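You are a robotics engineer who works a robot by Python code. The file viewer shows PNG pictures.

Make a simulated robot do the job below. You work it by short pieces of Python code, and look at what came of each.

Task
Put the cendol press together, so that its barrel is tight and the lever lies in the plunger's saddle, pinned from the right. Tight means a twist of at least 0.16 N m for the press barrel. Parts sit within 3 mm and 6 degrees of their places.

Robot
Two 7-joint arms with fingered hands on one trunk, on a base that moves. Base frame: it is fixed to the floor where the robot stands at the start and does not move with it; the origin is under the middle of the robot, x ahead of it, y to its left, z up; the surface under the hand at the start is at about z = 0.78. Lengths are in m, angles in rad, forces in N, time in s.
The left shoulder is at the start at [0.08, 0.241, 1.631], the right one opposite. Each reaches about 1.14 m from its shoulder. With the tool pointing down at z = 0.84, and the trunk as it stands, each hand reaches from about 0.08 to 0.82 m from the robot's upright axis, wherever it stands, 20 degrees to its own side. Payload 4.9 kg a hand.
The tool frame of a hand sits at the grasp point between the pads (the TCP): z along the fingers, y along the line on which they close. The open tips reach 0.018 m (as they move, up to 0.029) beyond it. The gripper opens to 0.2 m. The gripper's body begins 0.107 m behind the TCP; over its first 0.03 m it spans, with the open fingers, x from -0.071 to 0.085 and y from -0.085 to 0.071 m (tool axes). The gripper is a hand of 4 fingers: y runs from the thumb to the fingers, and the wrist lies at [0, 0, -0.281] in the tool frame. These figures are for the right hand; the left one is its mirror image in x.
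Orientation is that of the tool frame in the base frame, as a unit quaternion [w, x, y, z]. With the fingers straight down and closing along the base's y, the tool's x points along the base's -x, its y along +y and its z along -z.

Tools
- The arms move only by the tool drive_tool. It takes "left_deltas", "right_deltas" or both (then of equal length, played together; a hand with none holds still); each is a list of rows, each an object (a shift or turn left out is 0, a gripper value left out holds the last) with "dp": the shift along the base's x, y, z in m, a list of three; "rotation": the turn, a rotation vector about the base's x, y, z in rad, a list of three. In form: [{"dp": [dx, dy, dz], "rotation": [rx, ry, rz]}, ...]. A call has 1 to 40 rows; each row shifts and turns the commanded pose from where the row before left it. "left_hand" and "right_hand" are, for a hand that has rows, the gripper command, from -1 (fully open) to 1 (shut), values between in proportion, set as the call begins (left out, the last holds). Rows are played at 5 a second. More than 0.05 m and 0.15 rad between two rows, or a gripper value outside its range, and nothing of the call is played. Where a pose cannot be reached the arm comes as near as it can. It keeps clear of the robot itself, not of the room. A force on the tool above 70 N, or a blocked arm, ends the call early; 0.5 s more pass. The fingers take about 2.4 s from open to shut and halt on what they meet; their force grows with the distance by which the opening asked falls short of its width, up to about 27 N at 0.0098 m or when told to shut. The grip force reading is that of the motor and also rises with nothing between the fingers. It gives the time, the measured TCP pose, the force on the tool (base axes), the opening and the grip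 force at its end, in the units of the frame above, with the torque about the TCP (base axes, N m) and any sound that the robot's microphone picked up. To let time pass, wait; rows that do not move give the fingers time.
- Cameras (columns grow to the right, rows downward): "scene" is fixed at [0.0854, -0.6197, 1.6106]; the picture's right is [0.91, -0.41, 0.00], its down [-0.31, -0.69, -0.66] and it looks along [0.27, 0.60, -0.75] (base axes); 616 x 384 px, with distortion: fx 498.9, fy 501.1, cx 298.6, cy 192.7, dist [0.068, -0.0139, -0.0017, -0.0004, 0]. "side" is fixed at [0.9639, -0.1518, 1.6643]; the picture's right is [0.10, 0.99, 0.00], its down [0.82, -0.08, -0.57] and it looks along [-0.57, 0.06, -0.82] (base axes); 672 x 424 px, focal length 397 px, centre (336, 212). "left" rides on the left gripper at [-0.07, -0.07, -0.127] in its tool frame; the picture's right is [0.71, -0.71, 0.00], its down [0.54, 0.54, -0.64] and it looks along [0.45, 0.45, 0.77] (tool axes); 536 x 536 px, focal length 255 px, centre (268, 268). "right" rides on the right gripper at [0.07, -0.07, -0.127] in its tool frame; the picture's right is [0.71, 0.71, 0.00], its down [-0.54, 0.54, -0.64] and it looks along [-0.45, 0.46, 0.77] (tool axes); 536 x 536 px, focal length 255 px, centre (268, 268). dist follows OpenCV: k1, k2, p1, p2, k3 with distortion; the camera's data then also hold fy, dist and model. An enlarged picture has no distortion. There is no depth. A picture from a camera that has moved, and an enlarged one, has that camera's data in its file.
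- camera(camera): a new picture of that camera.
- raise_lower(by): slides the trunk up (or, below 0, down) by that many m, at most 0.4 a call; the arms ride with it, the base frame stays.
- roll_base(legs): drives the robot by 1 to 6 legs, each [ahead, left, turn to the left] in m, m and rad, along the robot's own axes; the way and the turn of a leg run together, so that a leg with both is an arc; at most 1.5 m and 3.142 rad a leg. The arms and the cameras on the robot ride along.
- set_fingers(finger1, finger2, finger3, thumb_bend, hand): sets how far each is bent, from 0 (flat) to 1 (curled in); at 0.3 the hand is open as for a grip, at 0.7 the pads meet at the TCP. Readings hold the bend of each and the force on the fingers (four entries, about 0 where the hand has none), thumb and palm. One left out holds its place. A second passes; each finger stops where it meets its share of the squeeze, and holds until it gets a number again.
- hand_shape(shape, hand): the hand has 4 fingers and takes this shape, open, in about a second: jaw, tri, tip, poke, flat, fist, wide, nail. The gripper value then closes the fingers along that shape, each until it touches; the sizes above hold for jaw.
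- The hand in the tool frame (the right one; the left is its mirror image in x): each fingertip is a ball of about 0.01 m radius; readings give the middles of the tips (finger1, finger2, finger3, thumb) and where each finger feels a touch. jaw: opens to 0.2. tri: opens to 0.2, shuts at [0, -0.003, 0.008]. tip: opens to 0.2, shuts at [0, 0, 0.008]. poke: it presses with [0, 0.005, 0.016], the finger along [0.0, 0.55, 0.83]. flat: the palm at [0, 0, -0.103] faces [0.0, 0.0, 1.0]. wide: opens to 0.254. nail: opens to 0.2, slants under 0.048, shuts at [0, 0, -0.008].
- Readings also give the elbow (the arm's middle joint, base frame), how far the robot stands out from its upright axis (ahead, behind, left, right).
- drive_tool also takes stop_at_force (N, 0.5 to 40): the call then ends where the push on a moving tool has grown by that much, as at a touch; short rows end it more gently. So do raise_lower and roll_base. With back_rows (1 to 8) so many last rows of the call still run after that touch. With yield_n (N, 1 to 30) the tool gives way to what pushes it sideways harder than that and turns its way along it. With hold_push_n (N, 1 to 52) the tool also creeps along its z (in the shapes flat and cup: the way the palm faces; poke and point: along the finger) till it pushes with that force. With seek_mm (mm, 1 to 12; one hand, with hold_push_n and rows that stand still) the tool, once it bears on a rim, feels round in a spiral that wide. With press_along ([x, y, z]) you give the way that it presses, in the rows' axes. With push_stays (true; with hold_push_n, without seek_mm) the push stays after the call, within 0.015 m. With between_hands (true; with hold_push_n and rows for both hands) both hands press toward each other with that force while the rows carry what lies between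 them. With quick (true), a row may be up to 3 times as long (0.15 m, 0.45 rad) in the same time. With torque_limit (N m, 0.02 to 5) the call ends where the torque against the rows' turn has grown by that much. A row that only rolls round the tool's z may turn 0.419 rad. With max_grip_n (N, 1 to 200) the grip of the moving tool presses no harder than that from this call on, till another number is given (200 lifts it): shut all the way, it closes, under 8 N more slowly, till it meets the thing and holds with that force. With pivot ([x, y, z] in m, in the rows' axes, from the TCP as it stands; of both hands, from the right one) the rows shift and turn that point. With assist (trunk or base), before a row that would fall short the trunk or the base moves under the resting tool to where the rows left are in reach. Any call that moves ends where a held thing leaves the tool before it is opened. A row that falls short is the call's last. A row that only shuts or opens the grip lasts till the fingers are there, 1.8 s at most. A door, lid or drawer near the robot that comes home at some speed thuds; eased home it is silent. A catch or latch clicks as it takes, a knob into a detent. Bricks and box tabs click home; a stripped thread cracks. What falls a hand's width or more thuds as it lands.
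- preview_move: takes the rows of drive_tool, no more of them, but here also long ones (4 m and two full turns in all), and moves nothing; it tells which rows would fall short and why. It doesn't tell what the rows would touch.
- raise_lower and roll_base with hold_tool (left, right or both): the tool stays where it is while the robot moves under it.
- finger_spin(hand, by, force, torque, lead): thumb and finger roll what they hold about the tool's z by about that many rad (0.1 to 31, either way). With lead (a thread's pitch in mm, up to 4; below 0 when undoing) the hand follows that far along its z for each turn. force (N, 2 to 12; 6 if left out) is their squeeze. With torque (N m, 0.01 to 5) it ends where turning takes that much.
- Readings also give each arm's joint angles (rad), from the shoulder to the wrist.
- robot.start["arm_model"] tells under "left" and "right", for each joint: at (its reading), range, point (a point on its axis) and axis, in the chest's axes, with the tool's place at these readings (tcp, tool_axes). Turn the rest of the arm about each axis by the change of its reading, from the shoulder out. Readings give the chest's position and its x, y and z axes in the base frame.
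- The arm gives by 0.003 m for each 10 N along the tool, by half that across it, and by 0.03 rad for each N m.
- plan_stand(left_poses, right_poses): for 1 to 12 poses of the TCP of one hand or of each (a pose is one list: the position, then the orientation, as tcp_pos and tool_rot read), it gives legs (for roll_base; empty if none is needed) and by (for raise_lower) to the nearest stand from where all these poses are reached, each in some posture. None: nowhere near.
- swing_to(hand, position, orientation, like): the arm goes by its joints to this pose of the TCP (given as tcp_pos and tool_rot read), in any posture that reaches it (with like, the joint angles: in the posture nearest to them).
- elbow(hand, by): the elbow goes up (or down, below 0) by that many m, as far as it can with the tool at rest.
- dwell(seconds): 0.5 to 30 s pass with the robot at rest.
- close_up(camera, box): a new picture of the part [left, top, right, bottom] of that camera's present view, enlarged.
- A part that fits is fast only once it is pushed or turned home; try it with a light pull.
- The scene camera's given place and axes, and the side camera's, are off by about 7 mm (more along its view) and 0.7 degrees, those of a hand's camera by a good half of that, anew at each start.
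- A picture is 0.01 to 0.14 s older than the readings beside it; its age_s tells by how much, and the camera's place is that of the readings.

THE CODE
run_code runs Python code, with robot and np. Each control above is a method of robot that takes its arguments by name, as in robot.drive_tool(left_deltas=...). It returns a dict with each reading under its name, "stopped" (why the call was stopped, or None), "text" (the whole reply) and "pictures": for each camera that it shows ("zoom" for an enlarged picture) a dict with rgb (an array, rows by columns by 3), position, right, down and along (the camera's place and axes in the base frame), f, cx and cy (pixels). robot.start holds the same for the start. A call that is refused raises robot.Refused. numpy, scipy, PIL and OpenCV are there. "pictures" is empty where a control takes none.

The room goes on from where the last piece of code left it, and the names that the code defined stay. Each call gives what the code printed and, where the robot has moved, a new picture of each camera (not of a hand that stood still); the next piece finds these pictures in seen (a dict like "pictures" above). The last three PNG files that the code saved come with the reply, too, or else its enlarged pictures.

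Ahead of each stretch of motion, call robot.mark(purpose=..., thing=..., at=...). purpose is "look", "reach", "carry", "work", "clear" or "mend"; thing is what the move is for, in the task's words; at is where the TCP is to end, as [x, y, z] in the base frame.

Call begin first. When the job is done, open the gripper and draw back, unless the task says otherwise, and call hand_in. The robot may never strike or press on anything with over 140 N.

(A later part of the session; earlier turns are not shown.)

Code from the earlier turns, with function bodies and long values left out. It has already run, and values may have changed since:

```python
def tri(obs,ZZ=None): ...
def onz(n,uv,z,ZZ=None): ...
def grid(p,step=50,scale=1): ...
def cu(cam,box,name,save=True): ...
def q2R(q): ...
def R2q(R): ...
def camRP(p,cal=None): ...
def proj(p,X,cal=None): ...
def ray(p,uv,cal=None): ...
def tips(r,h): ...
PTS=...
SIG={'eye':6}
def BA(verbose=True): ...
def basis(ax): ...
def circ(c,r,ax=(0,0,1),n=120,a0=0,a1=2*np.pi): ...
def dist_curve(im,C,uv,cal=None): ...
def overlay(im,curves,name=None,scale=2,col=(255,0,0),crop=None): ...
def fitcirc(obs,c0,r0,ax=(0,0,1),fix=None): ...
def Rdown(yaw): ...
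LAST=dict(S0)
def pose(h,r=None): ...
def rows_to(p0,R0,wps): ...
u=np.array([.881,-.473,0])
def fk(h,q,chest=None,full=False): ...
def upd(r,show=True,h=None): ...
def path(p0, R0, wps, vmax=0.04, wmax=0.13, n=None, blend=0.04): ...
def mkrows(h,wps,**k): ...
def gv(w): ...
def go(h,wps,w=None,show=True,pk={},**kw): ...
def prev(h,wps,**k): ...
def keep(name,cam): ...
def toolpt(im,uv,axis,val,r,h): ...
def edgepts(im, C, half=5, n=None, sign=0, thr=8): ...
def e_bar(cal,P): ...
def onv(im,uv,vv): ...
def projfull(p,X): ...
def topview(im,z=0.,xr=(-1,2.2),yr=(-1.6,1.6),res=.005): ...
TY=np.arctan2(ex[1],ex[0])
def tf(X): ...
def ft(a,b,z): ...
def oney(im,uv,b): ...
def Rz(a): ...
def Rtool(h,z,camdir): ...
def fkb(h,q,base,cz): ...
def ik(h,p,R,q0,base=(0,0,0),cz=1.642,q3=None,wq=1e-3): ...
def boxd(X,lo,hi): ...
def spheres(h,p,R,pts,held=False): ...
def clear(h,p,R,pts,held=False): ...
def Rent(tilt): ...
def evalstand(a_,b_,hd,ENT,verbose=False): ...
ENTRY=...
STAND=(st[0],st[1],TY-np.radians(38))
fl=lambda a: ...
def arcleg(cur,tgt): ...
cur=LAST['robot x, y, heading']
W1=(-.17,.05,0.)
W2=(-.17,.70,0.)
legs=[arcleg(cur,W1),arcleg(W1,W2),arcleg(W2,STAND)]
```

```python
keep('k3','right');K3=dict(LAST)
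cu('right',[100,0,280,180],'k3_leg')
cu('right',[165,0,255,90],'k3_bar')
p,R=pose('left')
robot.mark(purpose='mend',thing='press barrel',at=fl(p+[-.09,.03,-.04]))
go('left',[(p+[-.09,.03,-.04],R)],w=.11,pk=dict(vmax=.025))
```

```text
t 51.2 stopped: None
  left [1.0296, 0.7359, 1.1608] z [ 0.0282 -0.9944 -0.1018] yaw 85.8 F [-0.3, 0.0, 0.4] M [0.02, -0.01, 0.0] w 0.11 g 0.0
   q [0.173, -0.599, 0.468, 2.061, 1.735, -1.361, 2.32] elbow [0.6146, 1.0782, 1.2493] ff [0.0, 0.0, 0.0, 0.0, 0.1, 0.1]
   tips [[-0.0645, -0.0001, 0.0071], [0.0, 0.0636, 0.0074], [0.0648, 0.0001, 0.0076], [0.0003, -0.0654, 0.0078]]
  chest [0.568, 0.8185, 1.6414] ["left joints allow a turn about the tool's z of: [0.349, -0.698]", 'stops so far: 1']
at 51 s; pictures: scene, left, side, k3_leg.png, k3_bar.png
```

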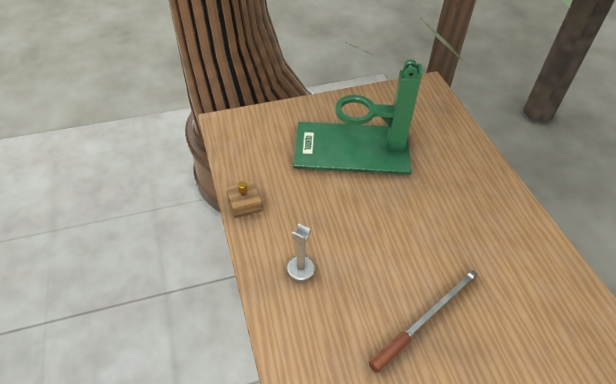

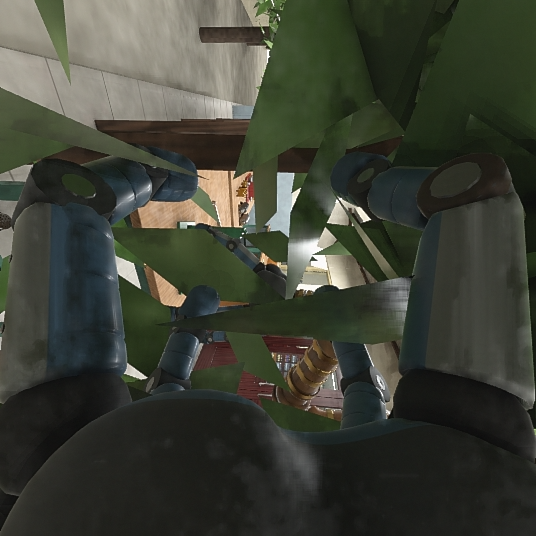

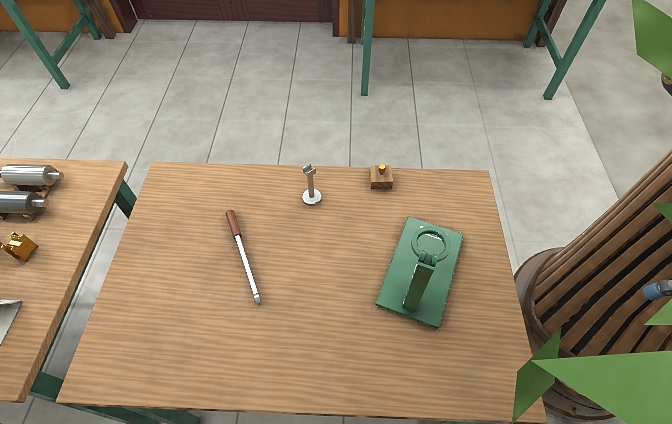

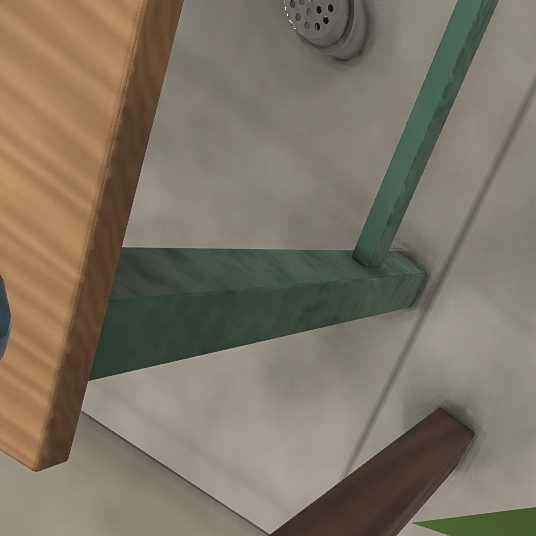

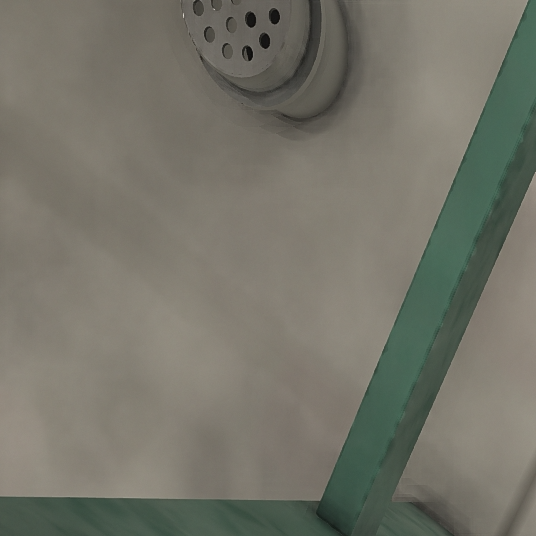

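```python
for a,b in [((284,253),(353,259)),((298,262),(368,268)),((309,257),(380,265)),((360,241),(427,274)),((376,344),(442,407))]:
    X,e=tri([('k1_leg',a),('k3_leg',b)]);print(tf(X),e)
print(fitcirc([('k3_bar',[(181,0),(245,77),(292,15),(212,61),(280,55),(190,32)])],[.66,.09,.096],.0284,fix={2:.096,3:.0284}))
for uv in [(122,248),(116,298),(90,380)]: print(oney('k3_leg',uv,.196),oney('k3_leg',uv,.155))
print(oney('k3_leg',(68,461),.216),oney('k3_leg',(36,470),.216))
base=LAST['robot x, y, heading'];print(tf(np.array([base[0],base[1],0])))
print('base rim',[tf(onz('k3',uv,.25)) for uv in [(330,100),(345,40),(350,165)]],[tf(onz('k3',uv,.0)) for uv in [(330,100),(345,40),(350,165)]])
print(tf(pose('right')[0]))
evalstand(*tf(np.array([base[0],base[1],0]))[:2],np.degrees(base[2]-TY),ENTRY,True)
```

```text
[0.1349 0.1751 0.2499] [0.0003 0.0003]
[0.1334 0.1912 0.2479] [0.0001 0.0001]
[0.1282 0.1944 0.2246] [0.0005 0.0005]
[0.1351 0.2002 0.0277] [0.0028 0.0028]
[0.2479 0.293  0.0457] [0.0027 0.0027]
(array([0.6552, 0.0958, 0.096 , 0.0284]), np.float64(1.8))
[0.1159 0.196  0.7127] [0.1415 0.155  0.6304]
[0.1409 0.196  0.7063] [0.1714 0.155  0.6228]
[0.1856 0.196  0.711 ] [0.2246 0.155  0.6284]
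[0.212  0.216  0.7525] [0.2106 0.216  0.7793]
[-0.1976  0.7021  0.    ]
base rim [array([-0.0184,  0.4672,  0.25  ]), array([-0.1377,  0.4137,  0.25  ]), array([0.0806, 0.636 , 0.25  ])] [array([-0.0183,  0.4828,  0.    ]), array([-0.1708,  0.4144,  0.    ]), array([0.1085, 0.6988, 0.    ])]
[0.0626 0.4387 1.0167]
[0.1  0.42 0.36] [-0.63 -0.17 -0.    2.08 -0.19 -1.91 -1.35] 0.0 elbow [-0.3027  0.4595  0.5373] (0.088, 'post', 'fing') 0.24
[0.02 0.34 0.38] [-0.61 -0.36  0.    2.23 -0.45 -1.84 -1.44] 0.0 elbow [-0.3865  0.4607  0.5518] (0.095, 'legF', 'fing') 0.243
[-0.05  0.2   0.39] [-0.2  -0.49  0.    2.27 -0.57 -1.51 -1.76] 0.0 elbow [-0.4282  0.529   0.5711] (0.032, 'legF', 'fing') 0.252
[-0.06  0.07  0.38] [ 0.16 -0.37  0.    2.13 -0.53 -1.24 -2.04] 0.0 elbow [-0.3567  0.5456  0.5531] (0.04, 'top', 'arm') 0.223
[-0.06 -0.03  0.32] [ 0.38 -0.17  0.    1.85 -0.38 -1.13 -2.23] 0.0 elbow [-0.2876  0.4896  0.5374] (0.07, 'legF', 'arm') 0.231
[-0.03 -0.04  0.23] [ 0.43  0.04  0.    1.52 -0.17 -1.28 -2.33] 0.0 elbow [-0.2376  0.4078  0.5401] (0.067, 'rail', 'fing') 0.297
[0.   0.   0.15] [ 0.43  0.22  0.    1.14 -0.   -1.36 -2.35] 0.0 elbow [-0.1988  0.3413  0.5576] (0.04, 'rail', 'fing') 0.361
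[0.    0.    0.056] [ 0.43  0.36  0.    0.67 -0.   -1.04 -2.35] 0.0 elbow [-0.1684  0.2891  0.5821] (0.037, 'top', 'arm') 0.414
at 51 s; pictures: none, as the robot has not moved
```

```python
robot.mark(purpose='mend',thing='press barrel',at=fl(ft(.06,.39,.37)))
go('right',[(ft(.06,.39,1.025),Rent(17))],w=.105,pk=dict(vmax=.02))
upd(robot.raise_lower(by=-.4),show=False);print(LAST['stopped'],LAST['right_tcp_pos'],LAST['trunk travel left (down, up)'])
if not LAST['stopped']:
    upd(robot.raise_lower(by=LAST['trunk travel left (down, up)'][0]+.003))
print(tf(pose('right')[0]),tf(np.array(LAST['right_elbow'])))
```

```text
t 52.6 stopped: None
  right [0.7793, 0.4675, 1.0262] z [-0.0444 -0.2838 -0.9579] yaw -23.9 F [1.0, 0.7, 0.2] M [0.01, -0.03, -0.03] w 0.1336 g 0.1
   q [-0.654, -0.248, 0.014, 2.154, -0.305, -1.901, -1.384] elbow [0.3896, 0.5953, 1.1992] ff [0.0, 0.0, 0.1, 0.0, 0.0, 0.0]
   tips [[0.0708, -0.0003, 0.0084], [0.0001, 0.0707, 0.0085], [-0.0706, -0.0002, 0.0073], [0.0002, -0.0799, 0.0086]]
  chest [0.5679, 0.8183, 1.6414] ["right joints allow a turn about the tool's z of: [4.538, -1.745]", 'stops so far: 1']
None [0.778, 0.4699, 0.6265] [-0.26, 0.58]
t 61.8 stopped: None
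  left [1.0294, 0.736, 0.5049] z [ 0.0282 -0.9944 -0.1018] yaw 85.8 F [-0.2, -0.4, 0.9] M [-0.01, 0.01, 0.01] w 0.1101 g 0.1
   q [0.166, -0.6, 0.471, 2.056, 1.74, -1.358, 2.314] elbow [0.6143, 1.0787, 0.5957] ff [0.0, 0.0, 0.0, 0.0, 0.1, 0.0]
   tips [[-0.0645, -0.0001, 0.0071], [0.0, 0.0636, 0.0074], [0.0648, 0.0001, 0.0076], [0.0003, -0.0654, 0.0078]]
  right [0.778, 0.4688, 0.3705] z [-0.0433 -0.2879 -0.9567] yaw -24.0 F [0.2, -0.6, -0.9] M [-0.01, 0.02, -0.02] w 0.1057 g 0.0
   q [-0.658, -0.25, 0.017, 2.152, -0.305, -1.897, -1.381] elbow [0.3878, 0.5945, 0.5468] ff [0.0, 0.0, 0.0, 0.0, 0.0, 0.0]
   tips [[0.0624, 0.0, 0.0077], [-0.0002, 0.0616, 0.0083], [-0.0606, 0.0001, 0.0077], [0.0005, -0.0621, 0.0075]]
  chest [0.5667, 0.8181, 0.9856] ['stops so far: 1']
[0.0604 0.3903 0.3705] [-0.3438  0.4588  0.5468]
at 62 s; pictures: scene, right, left, side
```

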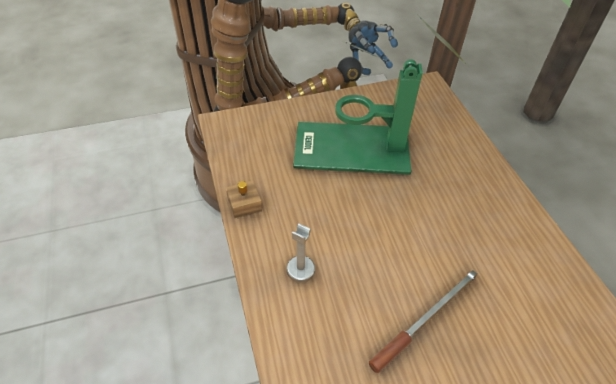

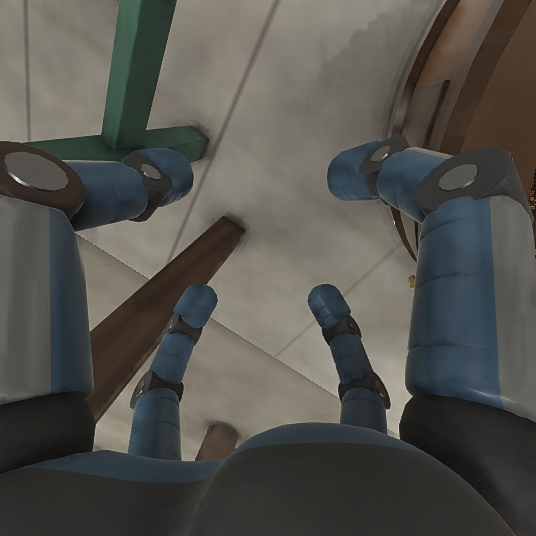

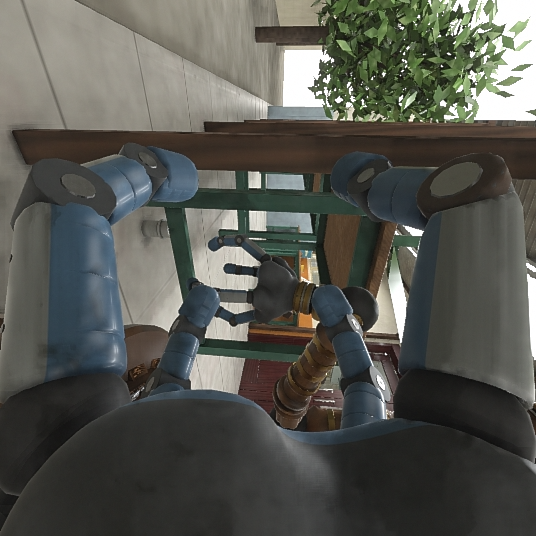

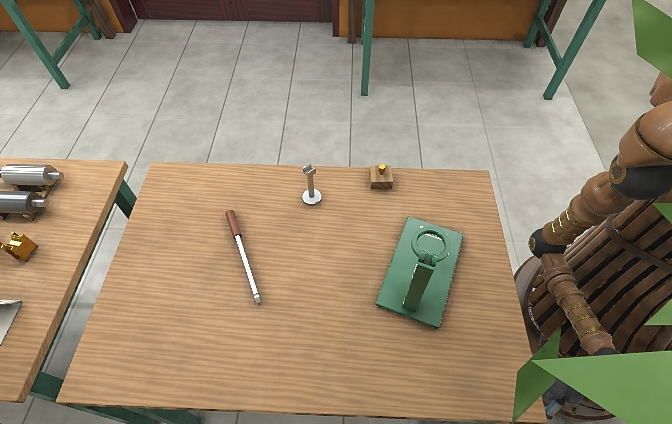

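```python
keep('k4','left');K4=dict(LAST)
cu('left',[240,170,430,360],'k4_ap')
cu('left',[110,185,200,275],'k4_bar')
for uv in [(357,215),(347,285),(378,220),(368,280)]: print(uv,oney('k4',uv,.196))
ENTRY=[(ft(.0,.32,.38),Rent(29)),(ft(-.06,.2,.375),Rent(38)),(ft(-.07,.07,.36),Rent(43)),(ft(-.06,-.03,.31),Rent(38)),(ft(-.03,-.04,.23),Rent(19)),(ft(0,0,.15),Rent(0)),(ft(0,0,.056),Rent(0))]
prev('right',ENTRY,vmax=.035)
```

```text
(357, 215) [0.1426 0.196  0.6817]
(347, 285) [-0.0677  0.196   0.6919]
(378, 220) [0.1321 0.196  0.7351]
(368, 280) [-0.0461  0.196   0.7471]
every row is in reach
right fingertips at the last pose, as now bent (base frame): [[0.606, 0.115, 0.046], [0.687, 0.147, 0.046], [0.719, 0.066, 0.046], [0.639, 0.033, 0.046]]
at 62 s; pictures: scene, side, k4_ap.png, k4_bar.png
```

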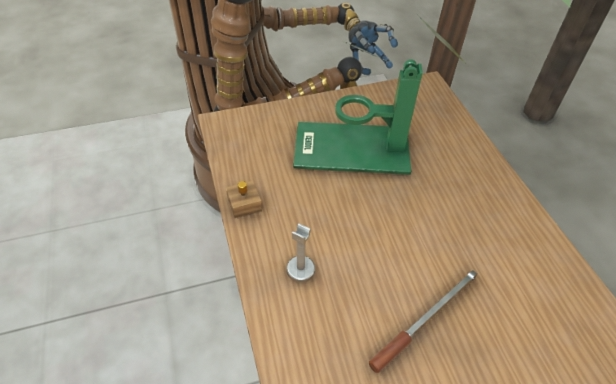

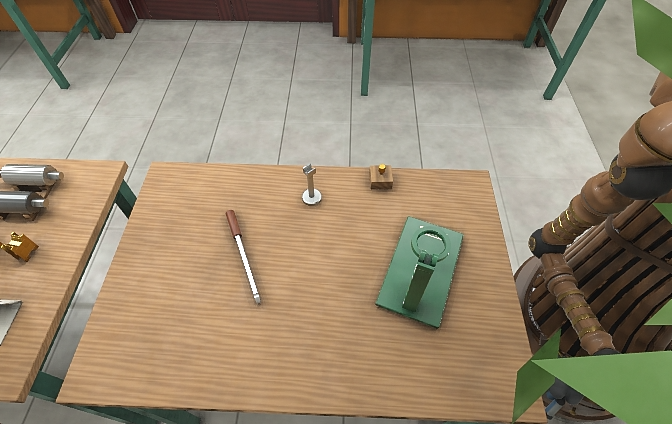

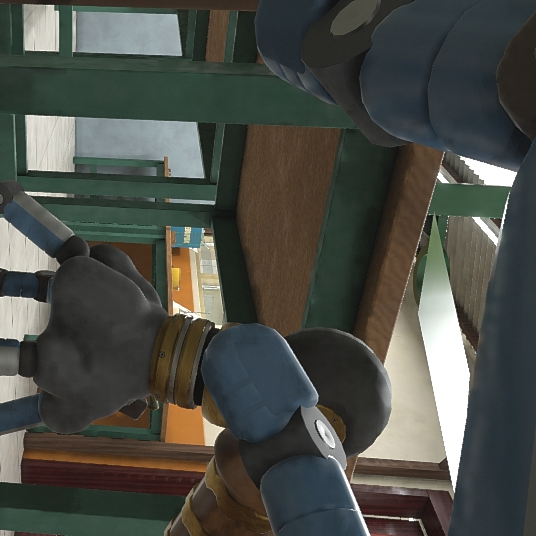

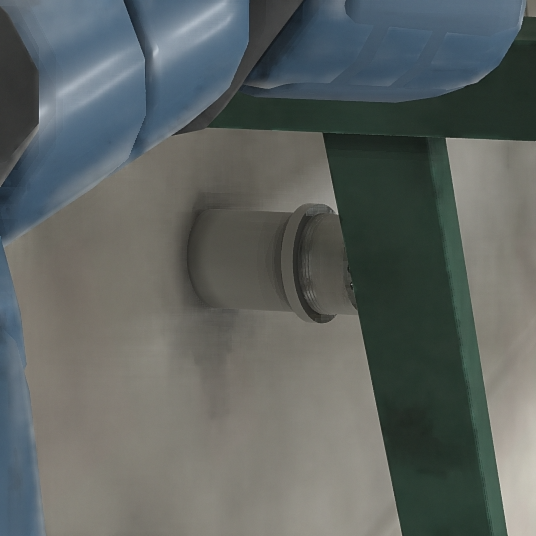

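```python
robot.mark(purpose='mend',thing='press barrel',at=fl(ft(0,0,.056)))
def chk(h='right',held=False):
    b=LAST['robot x, y, heading'];a,R,pts=fkb(h,LAST[h+'_joint angles'],b,LAST['chest position'][2])
    print('tcp',tf(pose(h)[0]),'model err',a-pose(h)[0],'elbow',tf(np.array(LAST[h+'_elbow'])),clear(h,a,R,pts,held))
go('right',ENTRY[:3],pk=dict(vmax=.035));chk()
```

```text
t 65.4 stopped: None
  right [0.6031, 0.1696, 0.3586] z [-0.0931 -0.6745 -0.7324] yaw -28.0 F [0.5, -0.3, 0.2] M [0.02, -0.02, -0.03] w 0.1057 g 0.0
   q [-0.649, -0.478, 0.517, 2.079, -0.461, -1.351, -1.677] elbow [0.2839, 0.5865, 0.5735] ff [0.0, 0.0, 0.0, 0.0, 0.0, 0.1]
   tips [[0.0624, 0.0, 0.0077], [-0.0002, 0.0616, 0.0083], [-0.0606, 0.0001, 0.0077], [0.0005, -0.0621, 0.0075]]
  chest [0.5653, 0.8181, 0.9845] ["right joints allow a turn about the tool's z of: [3.665, -2.443]", 'stops so far: 1']
tcp [-0.0699  0.0691  0.3586] model err [ 0.0072 -0.0027  0.0011] elbow [-0.4455  0.4361  0.5735] (0.044, 'rail', 'fing')
at 65 s; pictures: scene, right, side
```

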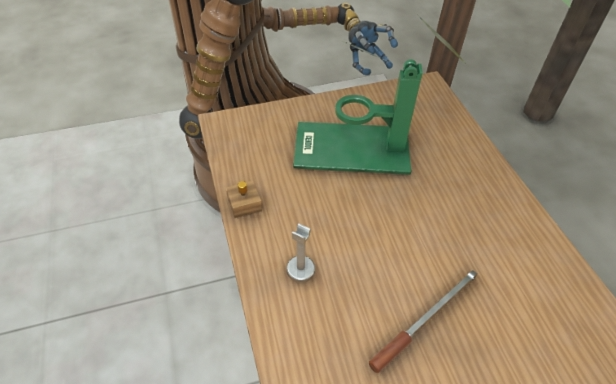

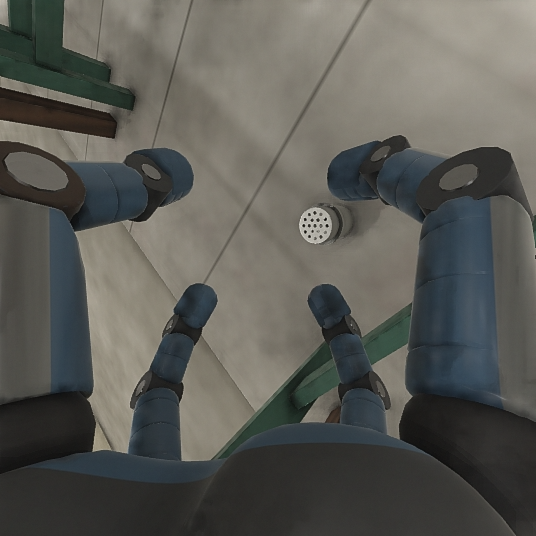

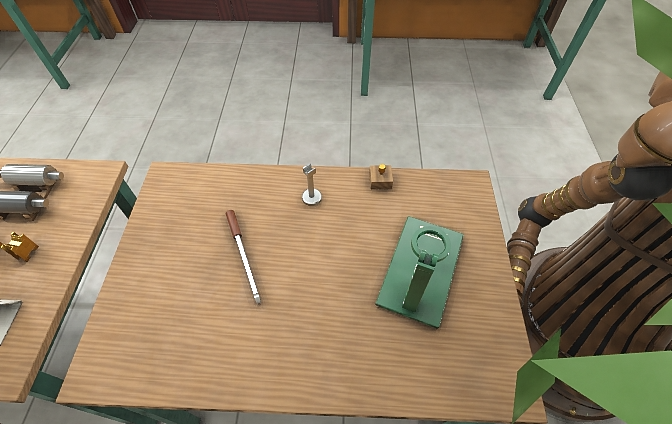

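```python
cu('right',[280,180,370,270],'k5_bar')
b=LAST['robot x, y, heading']
for mode in ('min','q3'):
    q=np.array(LAST['right_joint angles'])
    print(mode)
    for i,(p,R) in enumerate(path(*pose('right'),ENTRY[3:],vmax=.03)):
        q,e=ik('right',p,R,q,b,.985,q3=None if mode=='min' else .517);a,bb,pts=fkb('right',q,b,.985)
        if i%2==1: print(tf(p),np.round(q,2),round(e,4),'elbow',tf(pts[3]),clear('right',a,bb,pts))
```

```text
min
[-0.0673  0.0426  0.3456] [-0.65 -0.45  0.59  2.02 -0.41 -1.31 -1.73] 0.0 elbow [-0.4303  0.431   0.5672] (0.051, 'rail', 'fing')
[-0.0612 -0.0081  0.3182] [-0.67 -0.34  0.75  1.88 -0.32 -1.24 -1.88] 0.0 elbow [-0.3853  0.4253  0.5529] (0.053, 'rail', 'fing')
[-0.0469 -0.0341  0.2751] [-0.66 -0.15  0.93  1.71 -0.22 -1.23 -2.13] 0.0 elbow [-0.3101  0.425   0.5393] (0.061, 'rail', 'fing')
[-0.0268 -0.032   0.2216] [-0.52  0.09  1.03  1.5  -0.21 -1.28 -2.41] 0.0 elbow [-0.2092  0.419   0.5418] (0.06, 'rail', 'fing')
[-0.0085 -0.0114  0.1704] [-0.36  0.26  1.04  1.26 -0.26 -1.31 -2.55] 0.0 elbow [-0.1457  0.3912  0.5586] (0.047, 'rail', 'fing')
[-0.0002 -0.0002  0.1152] [-0.2   0.37  1.03  1.   -0.33 -1.22 -2.6 ] 0.0 elbow [-0.117   0.3557  0.5753] (0.04, 'rail', 'fing')
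[0.     0.     0.0634] [-0.03  0.44  1.    0.73 -0.44 -1.02 -2.6 ] 0.0 elbow [-0.1093  0.315   0.5909] (0.052, 'legF', 'arm')
q3
[-0.0673  0.0426  0.3456] [-0.53 -0.42  0.52  2.02 -0.43 -1.28 -1.79] 0.0 elbow [-0.4176  0.4524  0.5616] (0.051, 'rail', 'fing')
[-0.0612 -0.0081  0.3182] [-0.32 -0.26  0.52  1.88 -0.36 -1.19 -2.02] 0.0 elbow [-0.3507  0.4637  0.5436] (0.053, 'rail', 'fing')
[-0.0469 -0.0341  0.2751] [-0.17 -0.1   0.52  1.71 -0.26 -1.21 -2.22] 0.0 elbow [-0.284   0.445   0.5365] (0.061, 'rail', 'fing')
[-0.0268 -0.032   0.2216] [-0.06  0.06  0.52  1.5  -0.18 -1.29 -2.35] 0.0 elbow [-0.2262  0.4103  0.5407] (0.06, 'rail', 'fing')
[-0.0085 -0.0114  0.1704] [ 0.01  0.18  0.52  1.26 -0.13 -1.34 -2.42] 0.0 elbow [-0.1863  0.3758  0.5516] (0.047, 'rail', 'fing')
[-0.0002 -0.0002  0.1152] [ 0.08  0.28  0.52  1.   -0.14 -1.25 -2.46] 0.0 elbow [-0.1603  0.3436  0.565 ] (0.04, 'rail', 'fing')
[0.     0.     0.0634] [ 0.16  0.37  0.52  0.73 -0.21 -1.06 -2.47] 0.0 elbow [-0.1432  0.3089  0.5811] (0.052, 'rail', 'wrist')
at 65 s; pictures: k5_bar.png
```

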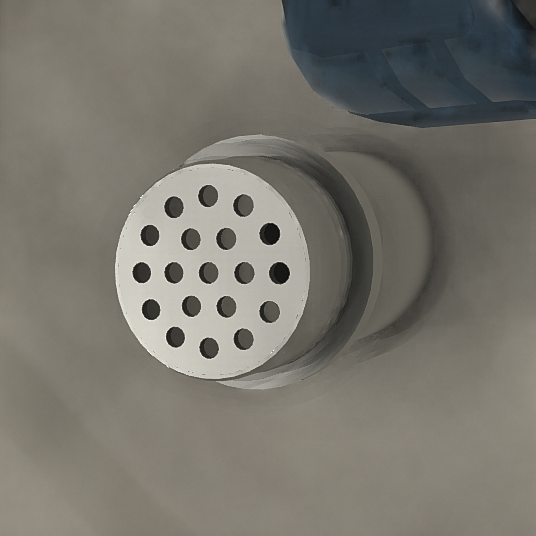

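```python
c5=onz('k5_bar',(208.5,272),.096);print(c5,tri([('k5_bar',(208.5,272)),('k1_bar',(234,59))]))
go('right',ENTRY[3:5]+[([c5[0],c5[1],.145],Rent(0))],w=.11,pk=dict(vmax=.03));chk()
cu('right',[190,150,340,300],'k6_bar')
cu('left',[100,160,250,310],'k6_l');
```

```text
[0.6599 0.0959 0.096 ] (array([0.66  , 0.0945, 0.0992]), array([0.0025, 0.0025]))
t 68.3 stopped: None
  right [0.6605, 0.095, 0.146] z [-0.0012 -0.0059 -1.    ] yaw -23.4 F [0.2, -0.7, 0.5] M [-0.01, 0.02, -0.01] w 0.1097 g 0.1
   q [-0.304, 0.349, 1.094, 1.129, -0.323, -1.302, -2.599] elbow [0.595, 0.4795, 0.574] ff [0.0, 0.1, 0.0, 0.0, 0.0, 0.1]
   tips [[0.0647, -0.0007, 0.0081], [-0.0001, 0.0648, 0.0081], [-0.0642, 0.0, 0.0085], [0.0, -0.0639, 0.0081]]
  chest [0.5671, 0.8175, 0.9854] ["right joints allow a turn about the tool's z of: [6.283, -0.524]", 'stops so far: 1']
tcp [-0.0024  0.0035  0.146 ] model err [ 0.0054 -0.0023 -0.0001] elbow [-0.1223  0.3747  0.574 ] (0.038, 'rail', 'fing')
at 68 s; pictures: scene, right, side, k6_bar.png, k6_l.png
```

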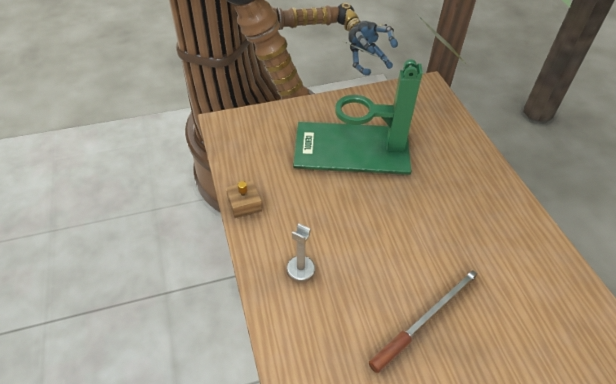

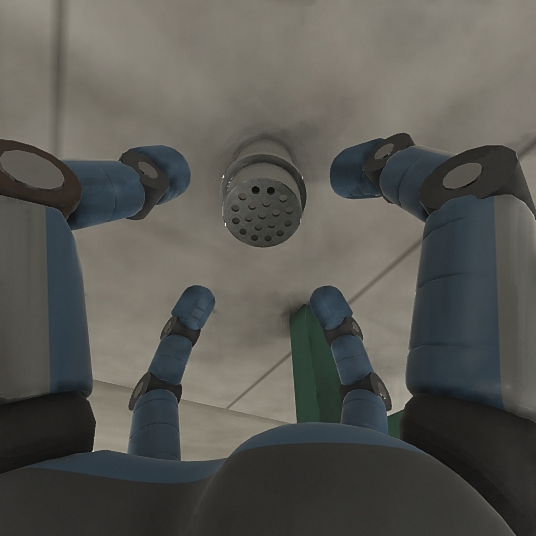

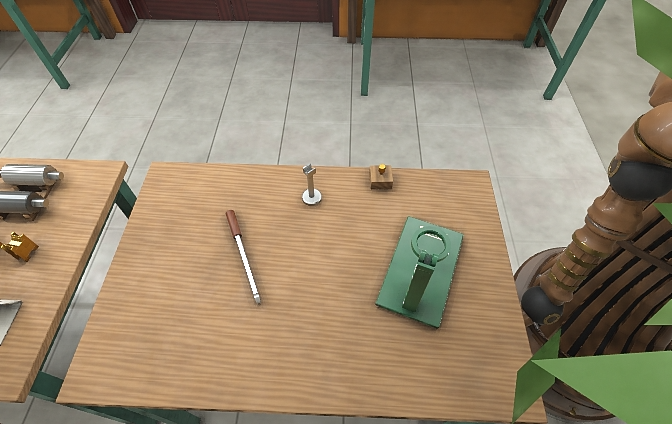

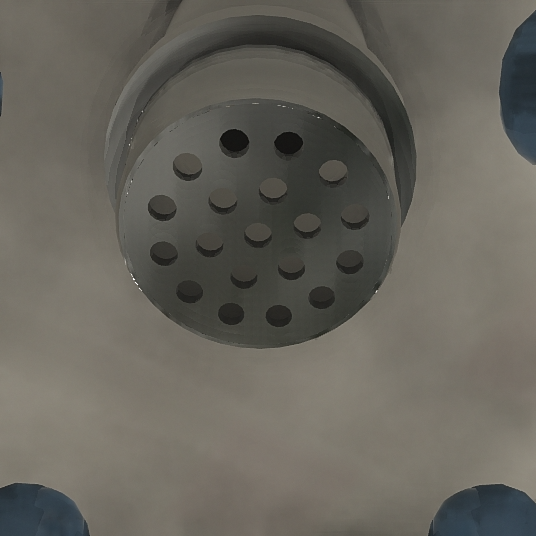

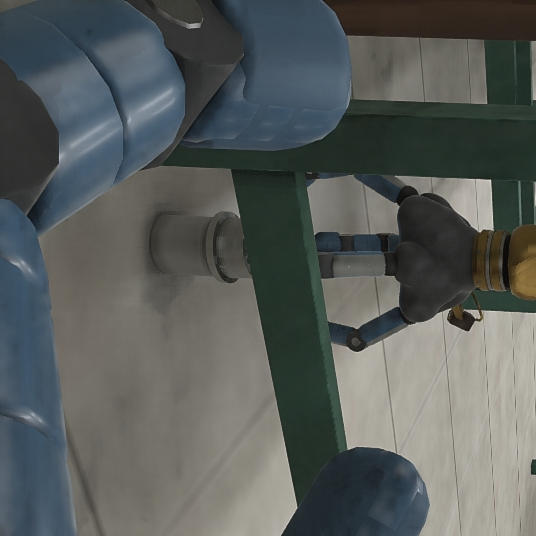

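```python
PTS['blk1'].append(('r4_pin',(121,221)));PTS['blk2'].append(('r4_pin',(429,156)));PTS['blk3'].append(('r4_pin',(140,455)));PTS['blk4'].append(('r4_pin',(424,409)));PTS['pintop'].append(('r4_pin',(312,378)))
PTS['plFR'].append(('r4_fr',(31,63)));PTS['plNR'].append(('r4_fr',(512,150)));PTS['plNL'].append(('r4_fr',(465,338)))
PTS['lab3'].append(('r4_fr',(464,201)));PTS['lab1'].append(('r4_fr',(446,291)));PTS['lab2'].append(('r4_fr',(409,285)))
PTS['holeR'].append(('r4_fork',(190,257)))
PTS['holeL']=[('l4_fork',(342,222)),('l_fork',(134,259))]
PTS['fbar']=[('k5_bar',(208.5,272)),('k1_bar',(234,59)),('k6_bar',(258,235))]
for k in ('plFR','plNR','plNL','plFL','tNL','tFL'): SIG[k]=3
for k in ('blk1','blk2','blk3','blk4'): SIG[k]=2
SIG['fbar']=3
def e_ax(cal,P): return [(P['holeL'][2]-P['holeR'][2])/.0003,((P['holeL']-P['holeR'])@u)/.0005]
EXTRA=[e_ax,e_bar]
P=BA()
print(onz('k6_bar',(258,235),.096))
print(fitcirc([('k6_bar',[(117,230),(400,225),(258,100),(260,348),(158,138),(158,310),(360,310),(358,135)])],[.66,.095,.096],.0284,fix={2:.096}))
```

```text
scene [4.8893 2.0275 7.0052] [-0.4567 -0.2019 -0.3726]
side [ 3.0066 -0.3375 -0.0567] [-0.0219 -0.2481  0.1367]
left [2.1703 0.5842 0.0483] [0.0402 0.2246 0.2493]
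right [ 3.1953 -2.3324  7.0642] [-0.5837  0.1663 -0.1413]
bartop [0.7772 0.0555 0.8738] [np.float64(1.5), np.float64(0.8), np.float64(0.7)]
pintop [0.2614 0.044  0.8446] [np.float64(0.6), np.float64(0.5), np.float64(0.4)]
blk1 [0.2884 0.0125 0.8146] [np.float64(0.9), np.float64(0.7), np.float64(0.8)]
blk2 [0.2294 0.0172 0.8146] [np.float64(0.7), np.float64(0.6), np.float64(0.3)]
blk3 [0.2934 0.0716 0.8145] [np.float64(1.4), np.float64(0.8), np.float64(1.0)]
blk4 [0.2341 0.0767 0.8145] [np.float64(1.6), np.float64(1.0), np.float64(1.3)]
holeR [0.6247 0.0377 1.0083] [np.float64(0.5), np.float64(0.8), np.float64(0.2)]
plFR [ 0.6283 -0.0282  0.7934] [np.float64(1.8), np.float64(6.4), np.float64(2.4), np.float64(0.8)]
plNR [0.3972 0.0953 0.7935] [np.float64(0.3), np.float64(1.5), np.float64(2.4), np.float64(1.0)]
plNL [0.4669 0.2263 0.7934] [np.float64(2.2), np.float64(1.2), np.float64(1.0), np.float64(1.4)]
plFL [0.6988 0.1022 0.7933] [np.float64(1.7), np.float64(2.5), np.float64(0.9), np.float64(2.1)]
tNL [0.254  0.3641 0.7795] [np.float64(1.1), np.float64(0.7), np.float64(2.2)]
tFL [0.9019 0.2737 0.7796] [np.float64(1.1), np.float64(0.9), np.float64(3.9)]
lab1 [0.4644 0.1829 0.7956] [np.float64(0.5), np.float64(1.1), np.float64(0.9)]
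lab2 [0.4839 0.1722 0.7958] [np.float64(0.6), np.float64(0.8), np.float64(1.5)]
lab3 [0.4317 0.1211 0.7956] [np.float64(0.5), np.float64(0.4), np.float64(1.0)]
armR [0.5739 0.0681 0.9064] [np.float64(0.1), np.float64(0.1)]
armL [0.5873 0.0928 0.9064] [np.float64(0.4), np.float64(0.3)]
sad1 [ 0.3194 -0.1579  0.911 ] [np.float64(1.2), np.float64(1.7)]
sad2 [ 0.3058 -0.1385  0.9107] [np.float64(0.8), np.float64(1.0)]
sad3 [ 0.3033 -0.1698  0.9111] [np.float64(0.6), np.float64(1.1)]
sad4 [ 0.2894 -0.1499  0.9106] [np.float64(0.6), np.float64(0.9)]
eye [ 0.5869 -0.2994  0.7949] [np.float64(5.0), np.float64(2.8), np.float64(3.1)]
holeL [0.6408 0.0678 1.0084] [np.float64(0.4), np.float64(0.2)]
fbar [0.6602 0.0941 0.0932] [np.float64(2.4), np.float64(1.9), np.float64(1.0)]
d_rtips [-6.7877 -0.5033]
d_rtips [ 0.4743 -6.8854]
d_rtips [3.586  0.0395]
d_ltips [3.9676 3.4183]
d_ltips [-4.7553  2.8032]
d_tc1 [7.145  6.1339]
s_ltips [-5.0592 -0.2788]
s_ltips [ 2.0828 -0.2229]
s_rtips [3.0313 0.8989]
s_rtips [7.7629 0.9323]
[0.659  0.0935 0.096 ]
(array([0.6592, 0.0938, 0.096 , 0.0288]), np.float64(2.4))
at 68 s; pictures: none, as the robot has not moved
```

```python
go('right',[([.6595,.0938,.053],Rent(0))],w=.088,pk=dict(vmax=.025));chk()
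cu('right',[190,180,350,340],'k7_bar')
cu('left',[110,185,200,275],'k7_l');
```

```text
t 69.9 stopped: None
  right [0.6594, 0.0931, 0.0519] z [-0.0039  0.0008 -1.    ] yaw -23.3 F [0.2, 0.6, 0.7] M [0.02, -0.03, -0.01] w 0.0885 g 0.1
   q [0.016, 0.476, 0.998, 0.634, -0.49, -0.967, -2.587] elbow [0.5955, 0.4074, 0.5976] ff [0.0, 0.0, 0.0, 0.1, 0.0, 0.1]
   tips [[0.0546, 0.0, 0.0083], [-0.0011, 0.0537, 0.0081], [-0.0535, -0.0001, 0.0077], [0.0006, -0.054, 0.0081]]
  chest [0.5671, 0.8173, 0.9854] ["right joints allow a turn about the tool's z of: [5.76, -0.524]", 'stops so far: 1']
tcp [-0.0032  0.0015  0.0519] model err [ 0.0062 -0.0018  0.0008] elbow [-0.1114  0.3034  0.5976] (0.038, 'top', 'arm')
at 70 s; pictures: scene, right, side, k7_bar.png, k7_l.png
```

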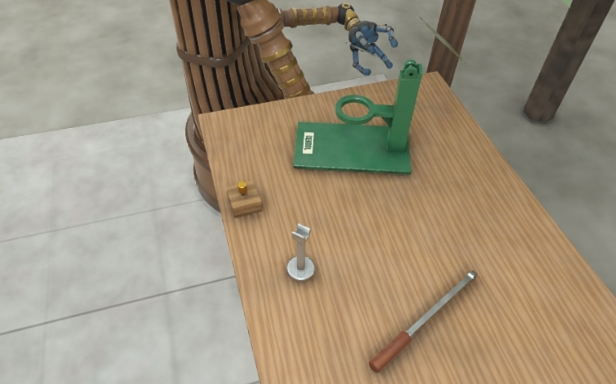

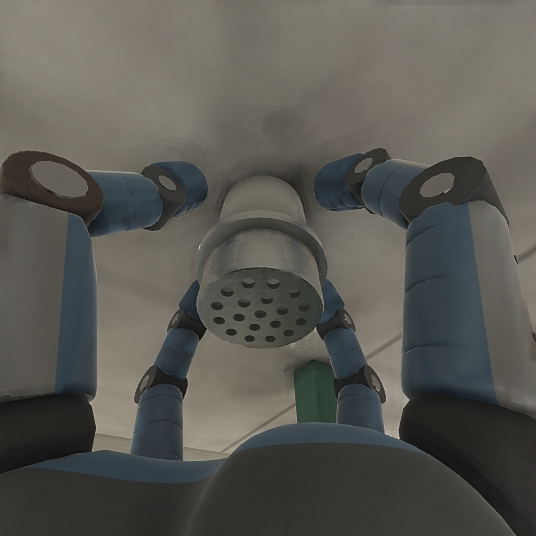

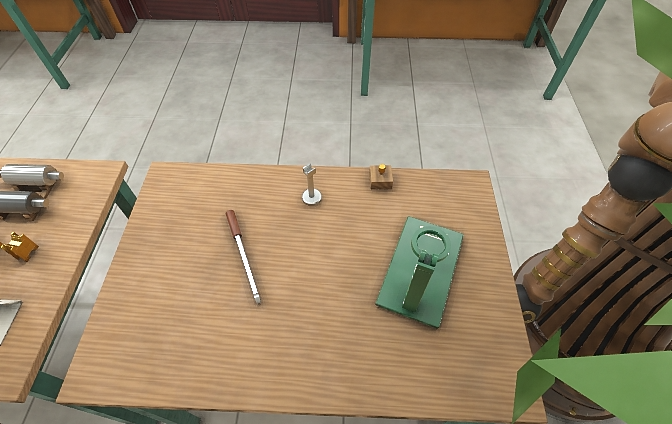

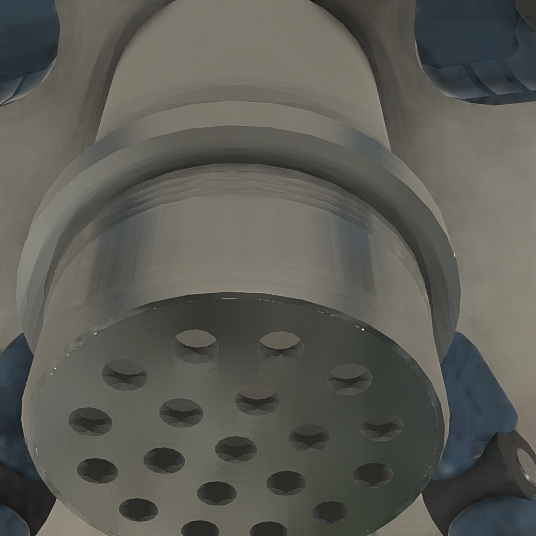

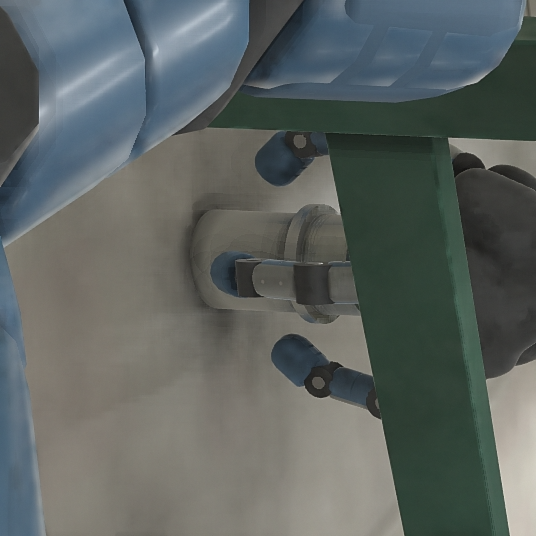

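```python
upd(robot.drive_tool(right_deltas=[{'dp':[0,0,0]}],right_hand=1,max_grip_n=7),h='right')
cu('right',[190,180,350,340],'k8_bar')
upd(robot.drive_tool(right_deltas=[{'dp':[0,0,.003]}]*4+[{'dp':[0,0,0]}]*3),h='right')
cu('right',[190,180,350,340],'k9_bar')
cu('left',[110,185,200,275],'k9_l');
```

```text
t 71.8 stopped: None
  right [0.6591, 0.0933, 0.0517] z [-0.0039  0.0008 -1.    ] yaw -23.3 F [-0.9, -0.7, 0.3] M [-0.02, -0.01, -0.01] w 0.0558 g 6.7
   q [0.014, 0.475, 1.0, 0.635, -0.49, -0.965, -2.587] elbow [0.5954, 0.4081, 0.5997] ff [6.1, 6.1, 4.7, 0.1, 6.0, 0.0]
   tips [[0.0368, -0.0009, 0.0084], [0.0002, 0.0365, 0.0079], [-0.037, 0.0002, 0.0077], [-0.0004, -0.0366, 0.0082]]
  chest [0.5671, 0.8172, 0.9853] ['left_mean force: [0.12, -0.1, 0.0]', 'right_mean force: [-0.07, 0.16, 0.36]', 'right_touch: [[0.0301, -0.0006, 0.0085], [0.0013, 0.031, 0.0078], [-0.0287, 0.0005, 0.0079], [-0.0023, -0.0301, 0.0079]]', "right joints allow a turn about the tool's z of: [5.76, -0.524]", 'stops so far: 1']
t 73.3 stopped: None
  right [0.6597, 0.0942, 0.0633] z [-0.0039  0.0008 -1.    ] yaw -23.3 F [0.2, 0.1, -2.8] M [-0.03, -0.04, 0.02] w 0.056 g 7.4
   q [-0.058, 0.457, 1.052, 0.728, -0.469, -1.019, -2.608] elbow [0.5987, 0.4198, 0.5966] ff [6.4, 6.2, 5.6, 0.0, 6.2, 0.0]
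   tips [[0.0368, -0.0009, 0.0084], [0.0002, 0.0365, 0.0079], [-0.0368, 0.0004, 0.0077], [-0.0004, -0.0366, 0.0082]]
  chest [0.5671, 0.8172, 0.9856] ['left_mean force: [-0.19, 0.39, -0.15]', 'right_mean force: [-0.15, -0.24, -1.39]', 'right_touch: [[0.0299, -0.0017, 0.0084], [0.0013, 0.0299, 0.0082], [-0.0292, 0.0, 0.0068], [-0.0006, -0.0299, 0.0081]]', "right joints allow a turn about the tool's z of: [5.934, -0.524]", 'stops so far: 1']
at 73 s; pictures: scene, right, side, k8_bar.png, k9_bar.png, k9_l.png
```

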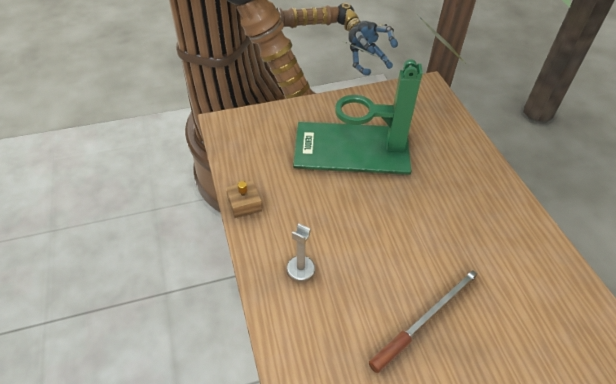

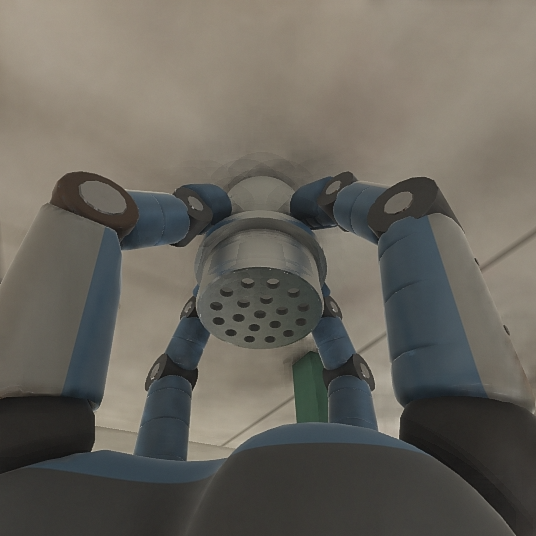

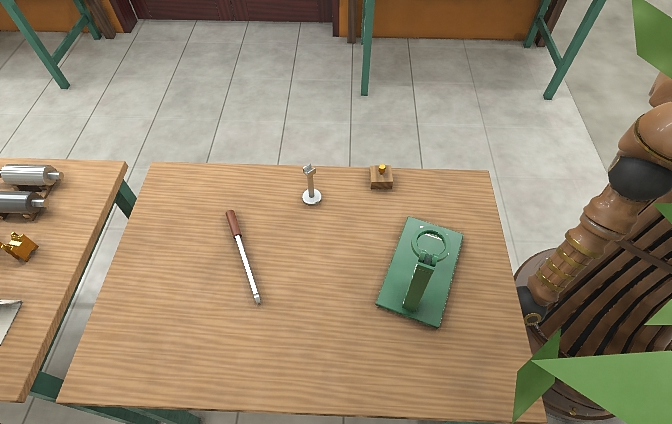

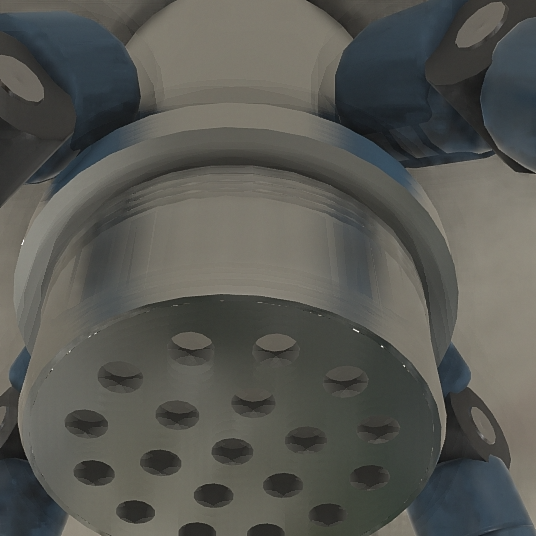

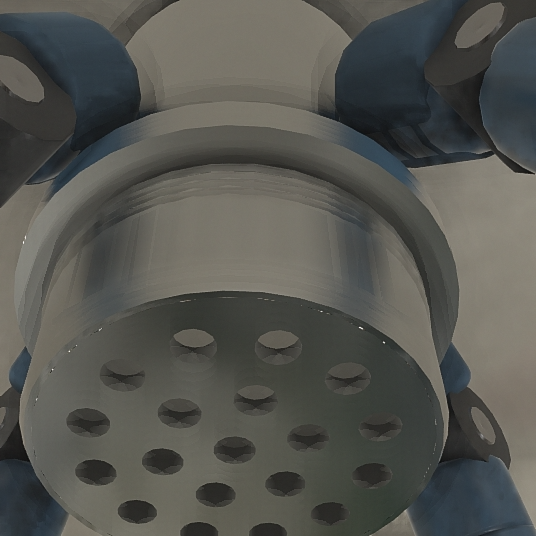

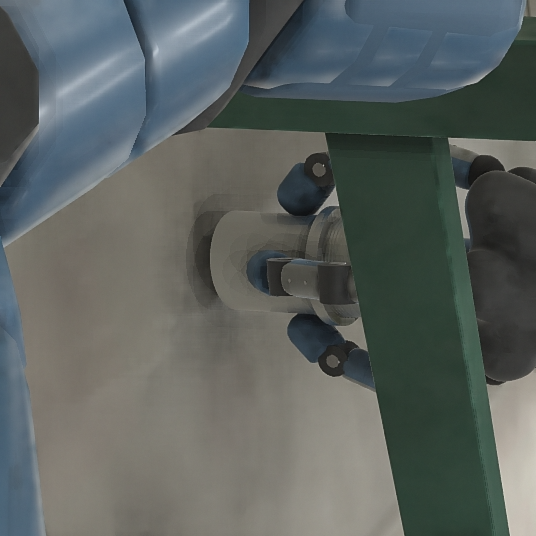

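```python
EXIT=[(ft(-.003,0,.15),Rent(0)),(ft(-.03,-.04,.23),Rent(19)),(ft(-.06,-.03,.315),Rent(38)),(ft(-.07,.07,.365),Rent(43)),(ft(-.06,.2,.38),Rent(38)),(ft(0,.32,.38),Rent(29)),(ft(.05,.39,.375),Rent(19))]
b=LAST['robot x, y, heading'];q=np.array(LAST['right_joint angles']);cl=[]
for p,R in path(*pose('right'),EXIT,vmax=.028):
    q,e=ik('right',p,R,q,b,.985);a,bb,pts=fkb('right',q,b,.985);cl.append(clear('right',a,bb,pts,True))
print(len(cl),min(cl),tf(pts[3]),q)
assert min(cl)[0]>.025
robot.mark(purpose='mend',thing='press barrel',at=fl(EXIT[-1][0]))
go('right',EXIT,pk=dict(vmax=.028));chk(held=True)
cu('right',[190,180,350,340],'k10_bar');
```

```text
29 (0.038, 'legF', 'fing') [-0.353   0.4618  0.544 ] [-0.6166 -0.2822 -0.049   2.1869 -0.3654 -1.9016 -1.3772]
t 79.7 stopped: None
  right [0.7671, 0.4704, 0.3751] z [-0.048  -0.3244 -0.9447] yaw -23.9 F [0.7, 0.2, -1.2] M [0.01, 0.0, -0.02] w 0.0561 g 6.9
   q [-0.693, -0.272, 0.016, 2.182, -0.349, -1.911, -1.367] elbow [0.3764, 0.5932, 0.5406] ff [6.3, 6.2, 5.3, 0.1, 6.1, 0.0]
   tips [[0.0368, -0.0009, 0.0084], [0.0002, 0.0365, 0.0079], [-0.0368, 0.0004, 0.0077], [-0.0004, -0.0366, 0.0082]]
  chest [0.566, 0.8174, 0.9844] ['right_touch: [[0.0295, -0.001, 0.0076], [0.0011, 0.0305, 0.0079], [-0.028, 0.001, 0.0066], [-0.0005, -0.0294, 0.0072]]', "right joints allow a turn about the tool's z of: [4.538, -1.745]", 'stops so far: 1']
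tcp [0.0494 0.3903 0.3751] model err [ 0.0047 -0.0029  0.0006] elbow [-0.3549  0.4559  0.5406] (0.117, 'legF', 'fing')
at 80 s; pictures: scene, right, side, k10_bar.png
```

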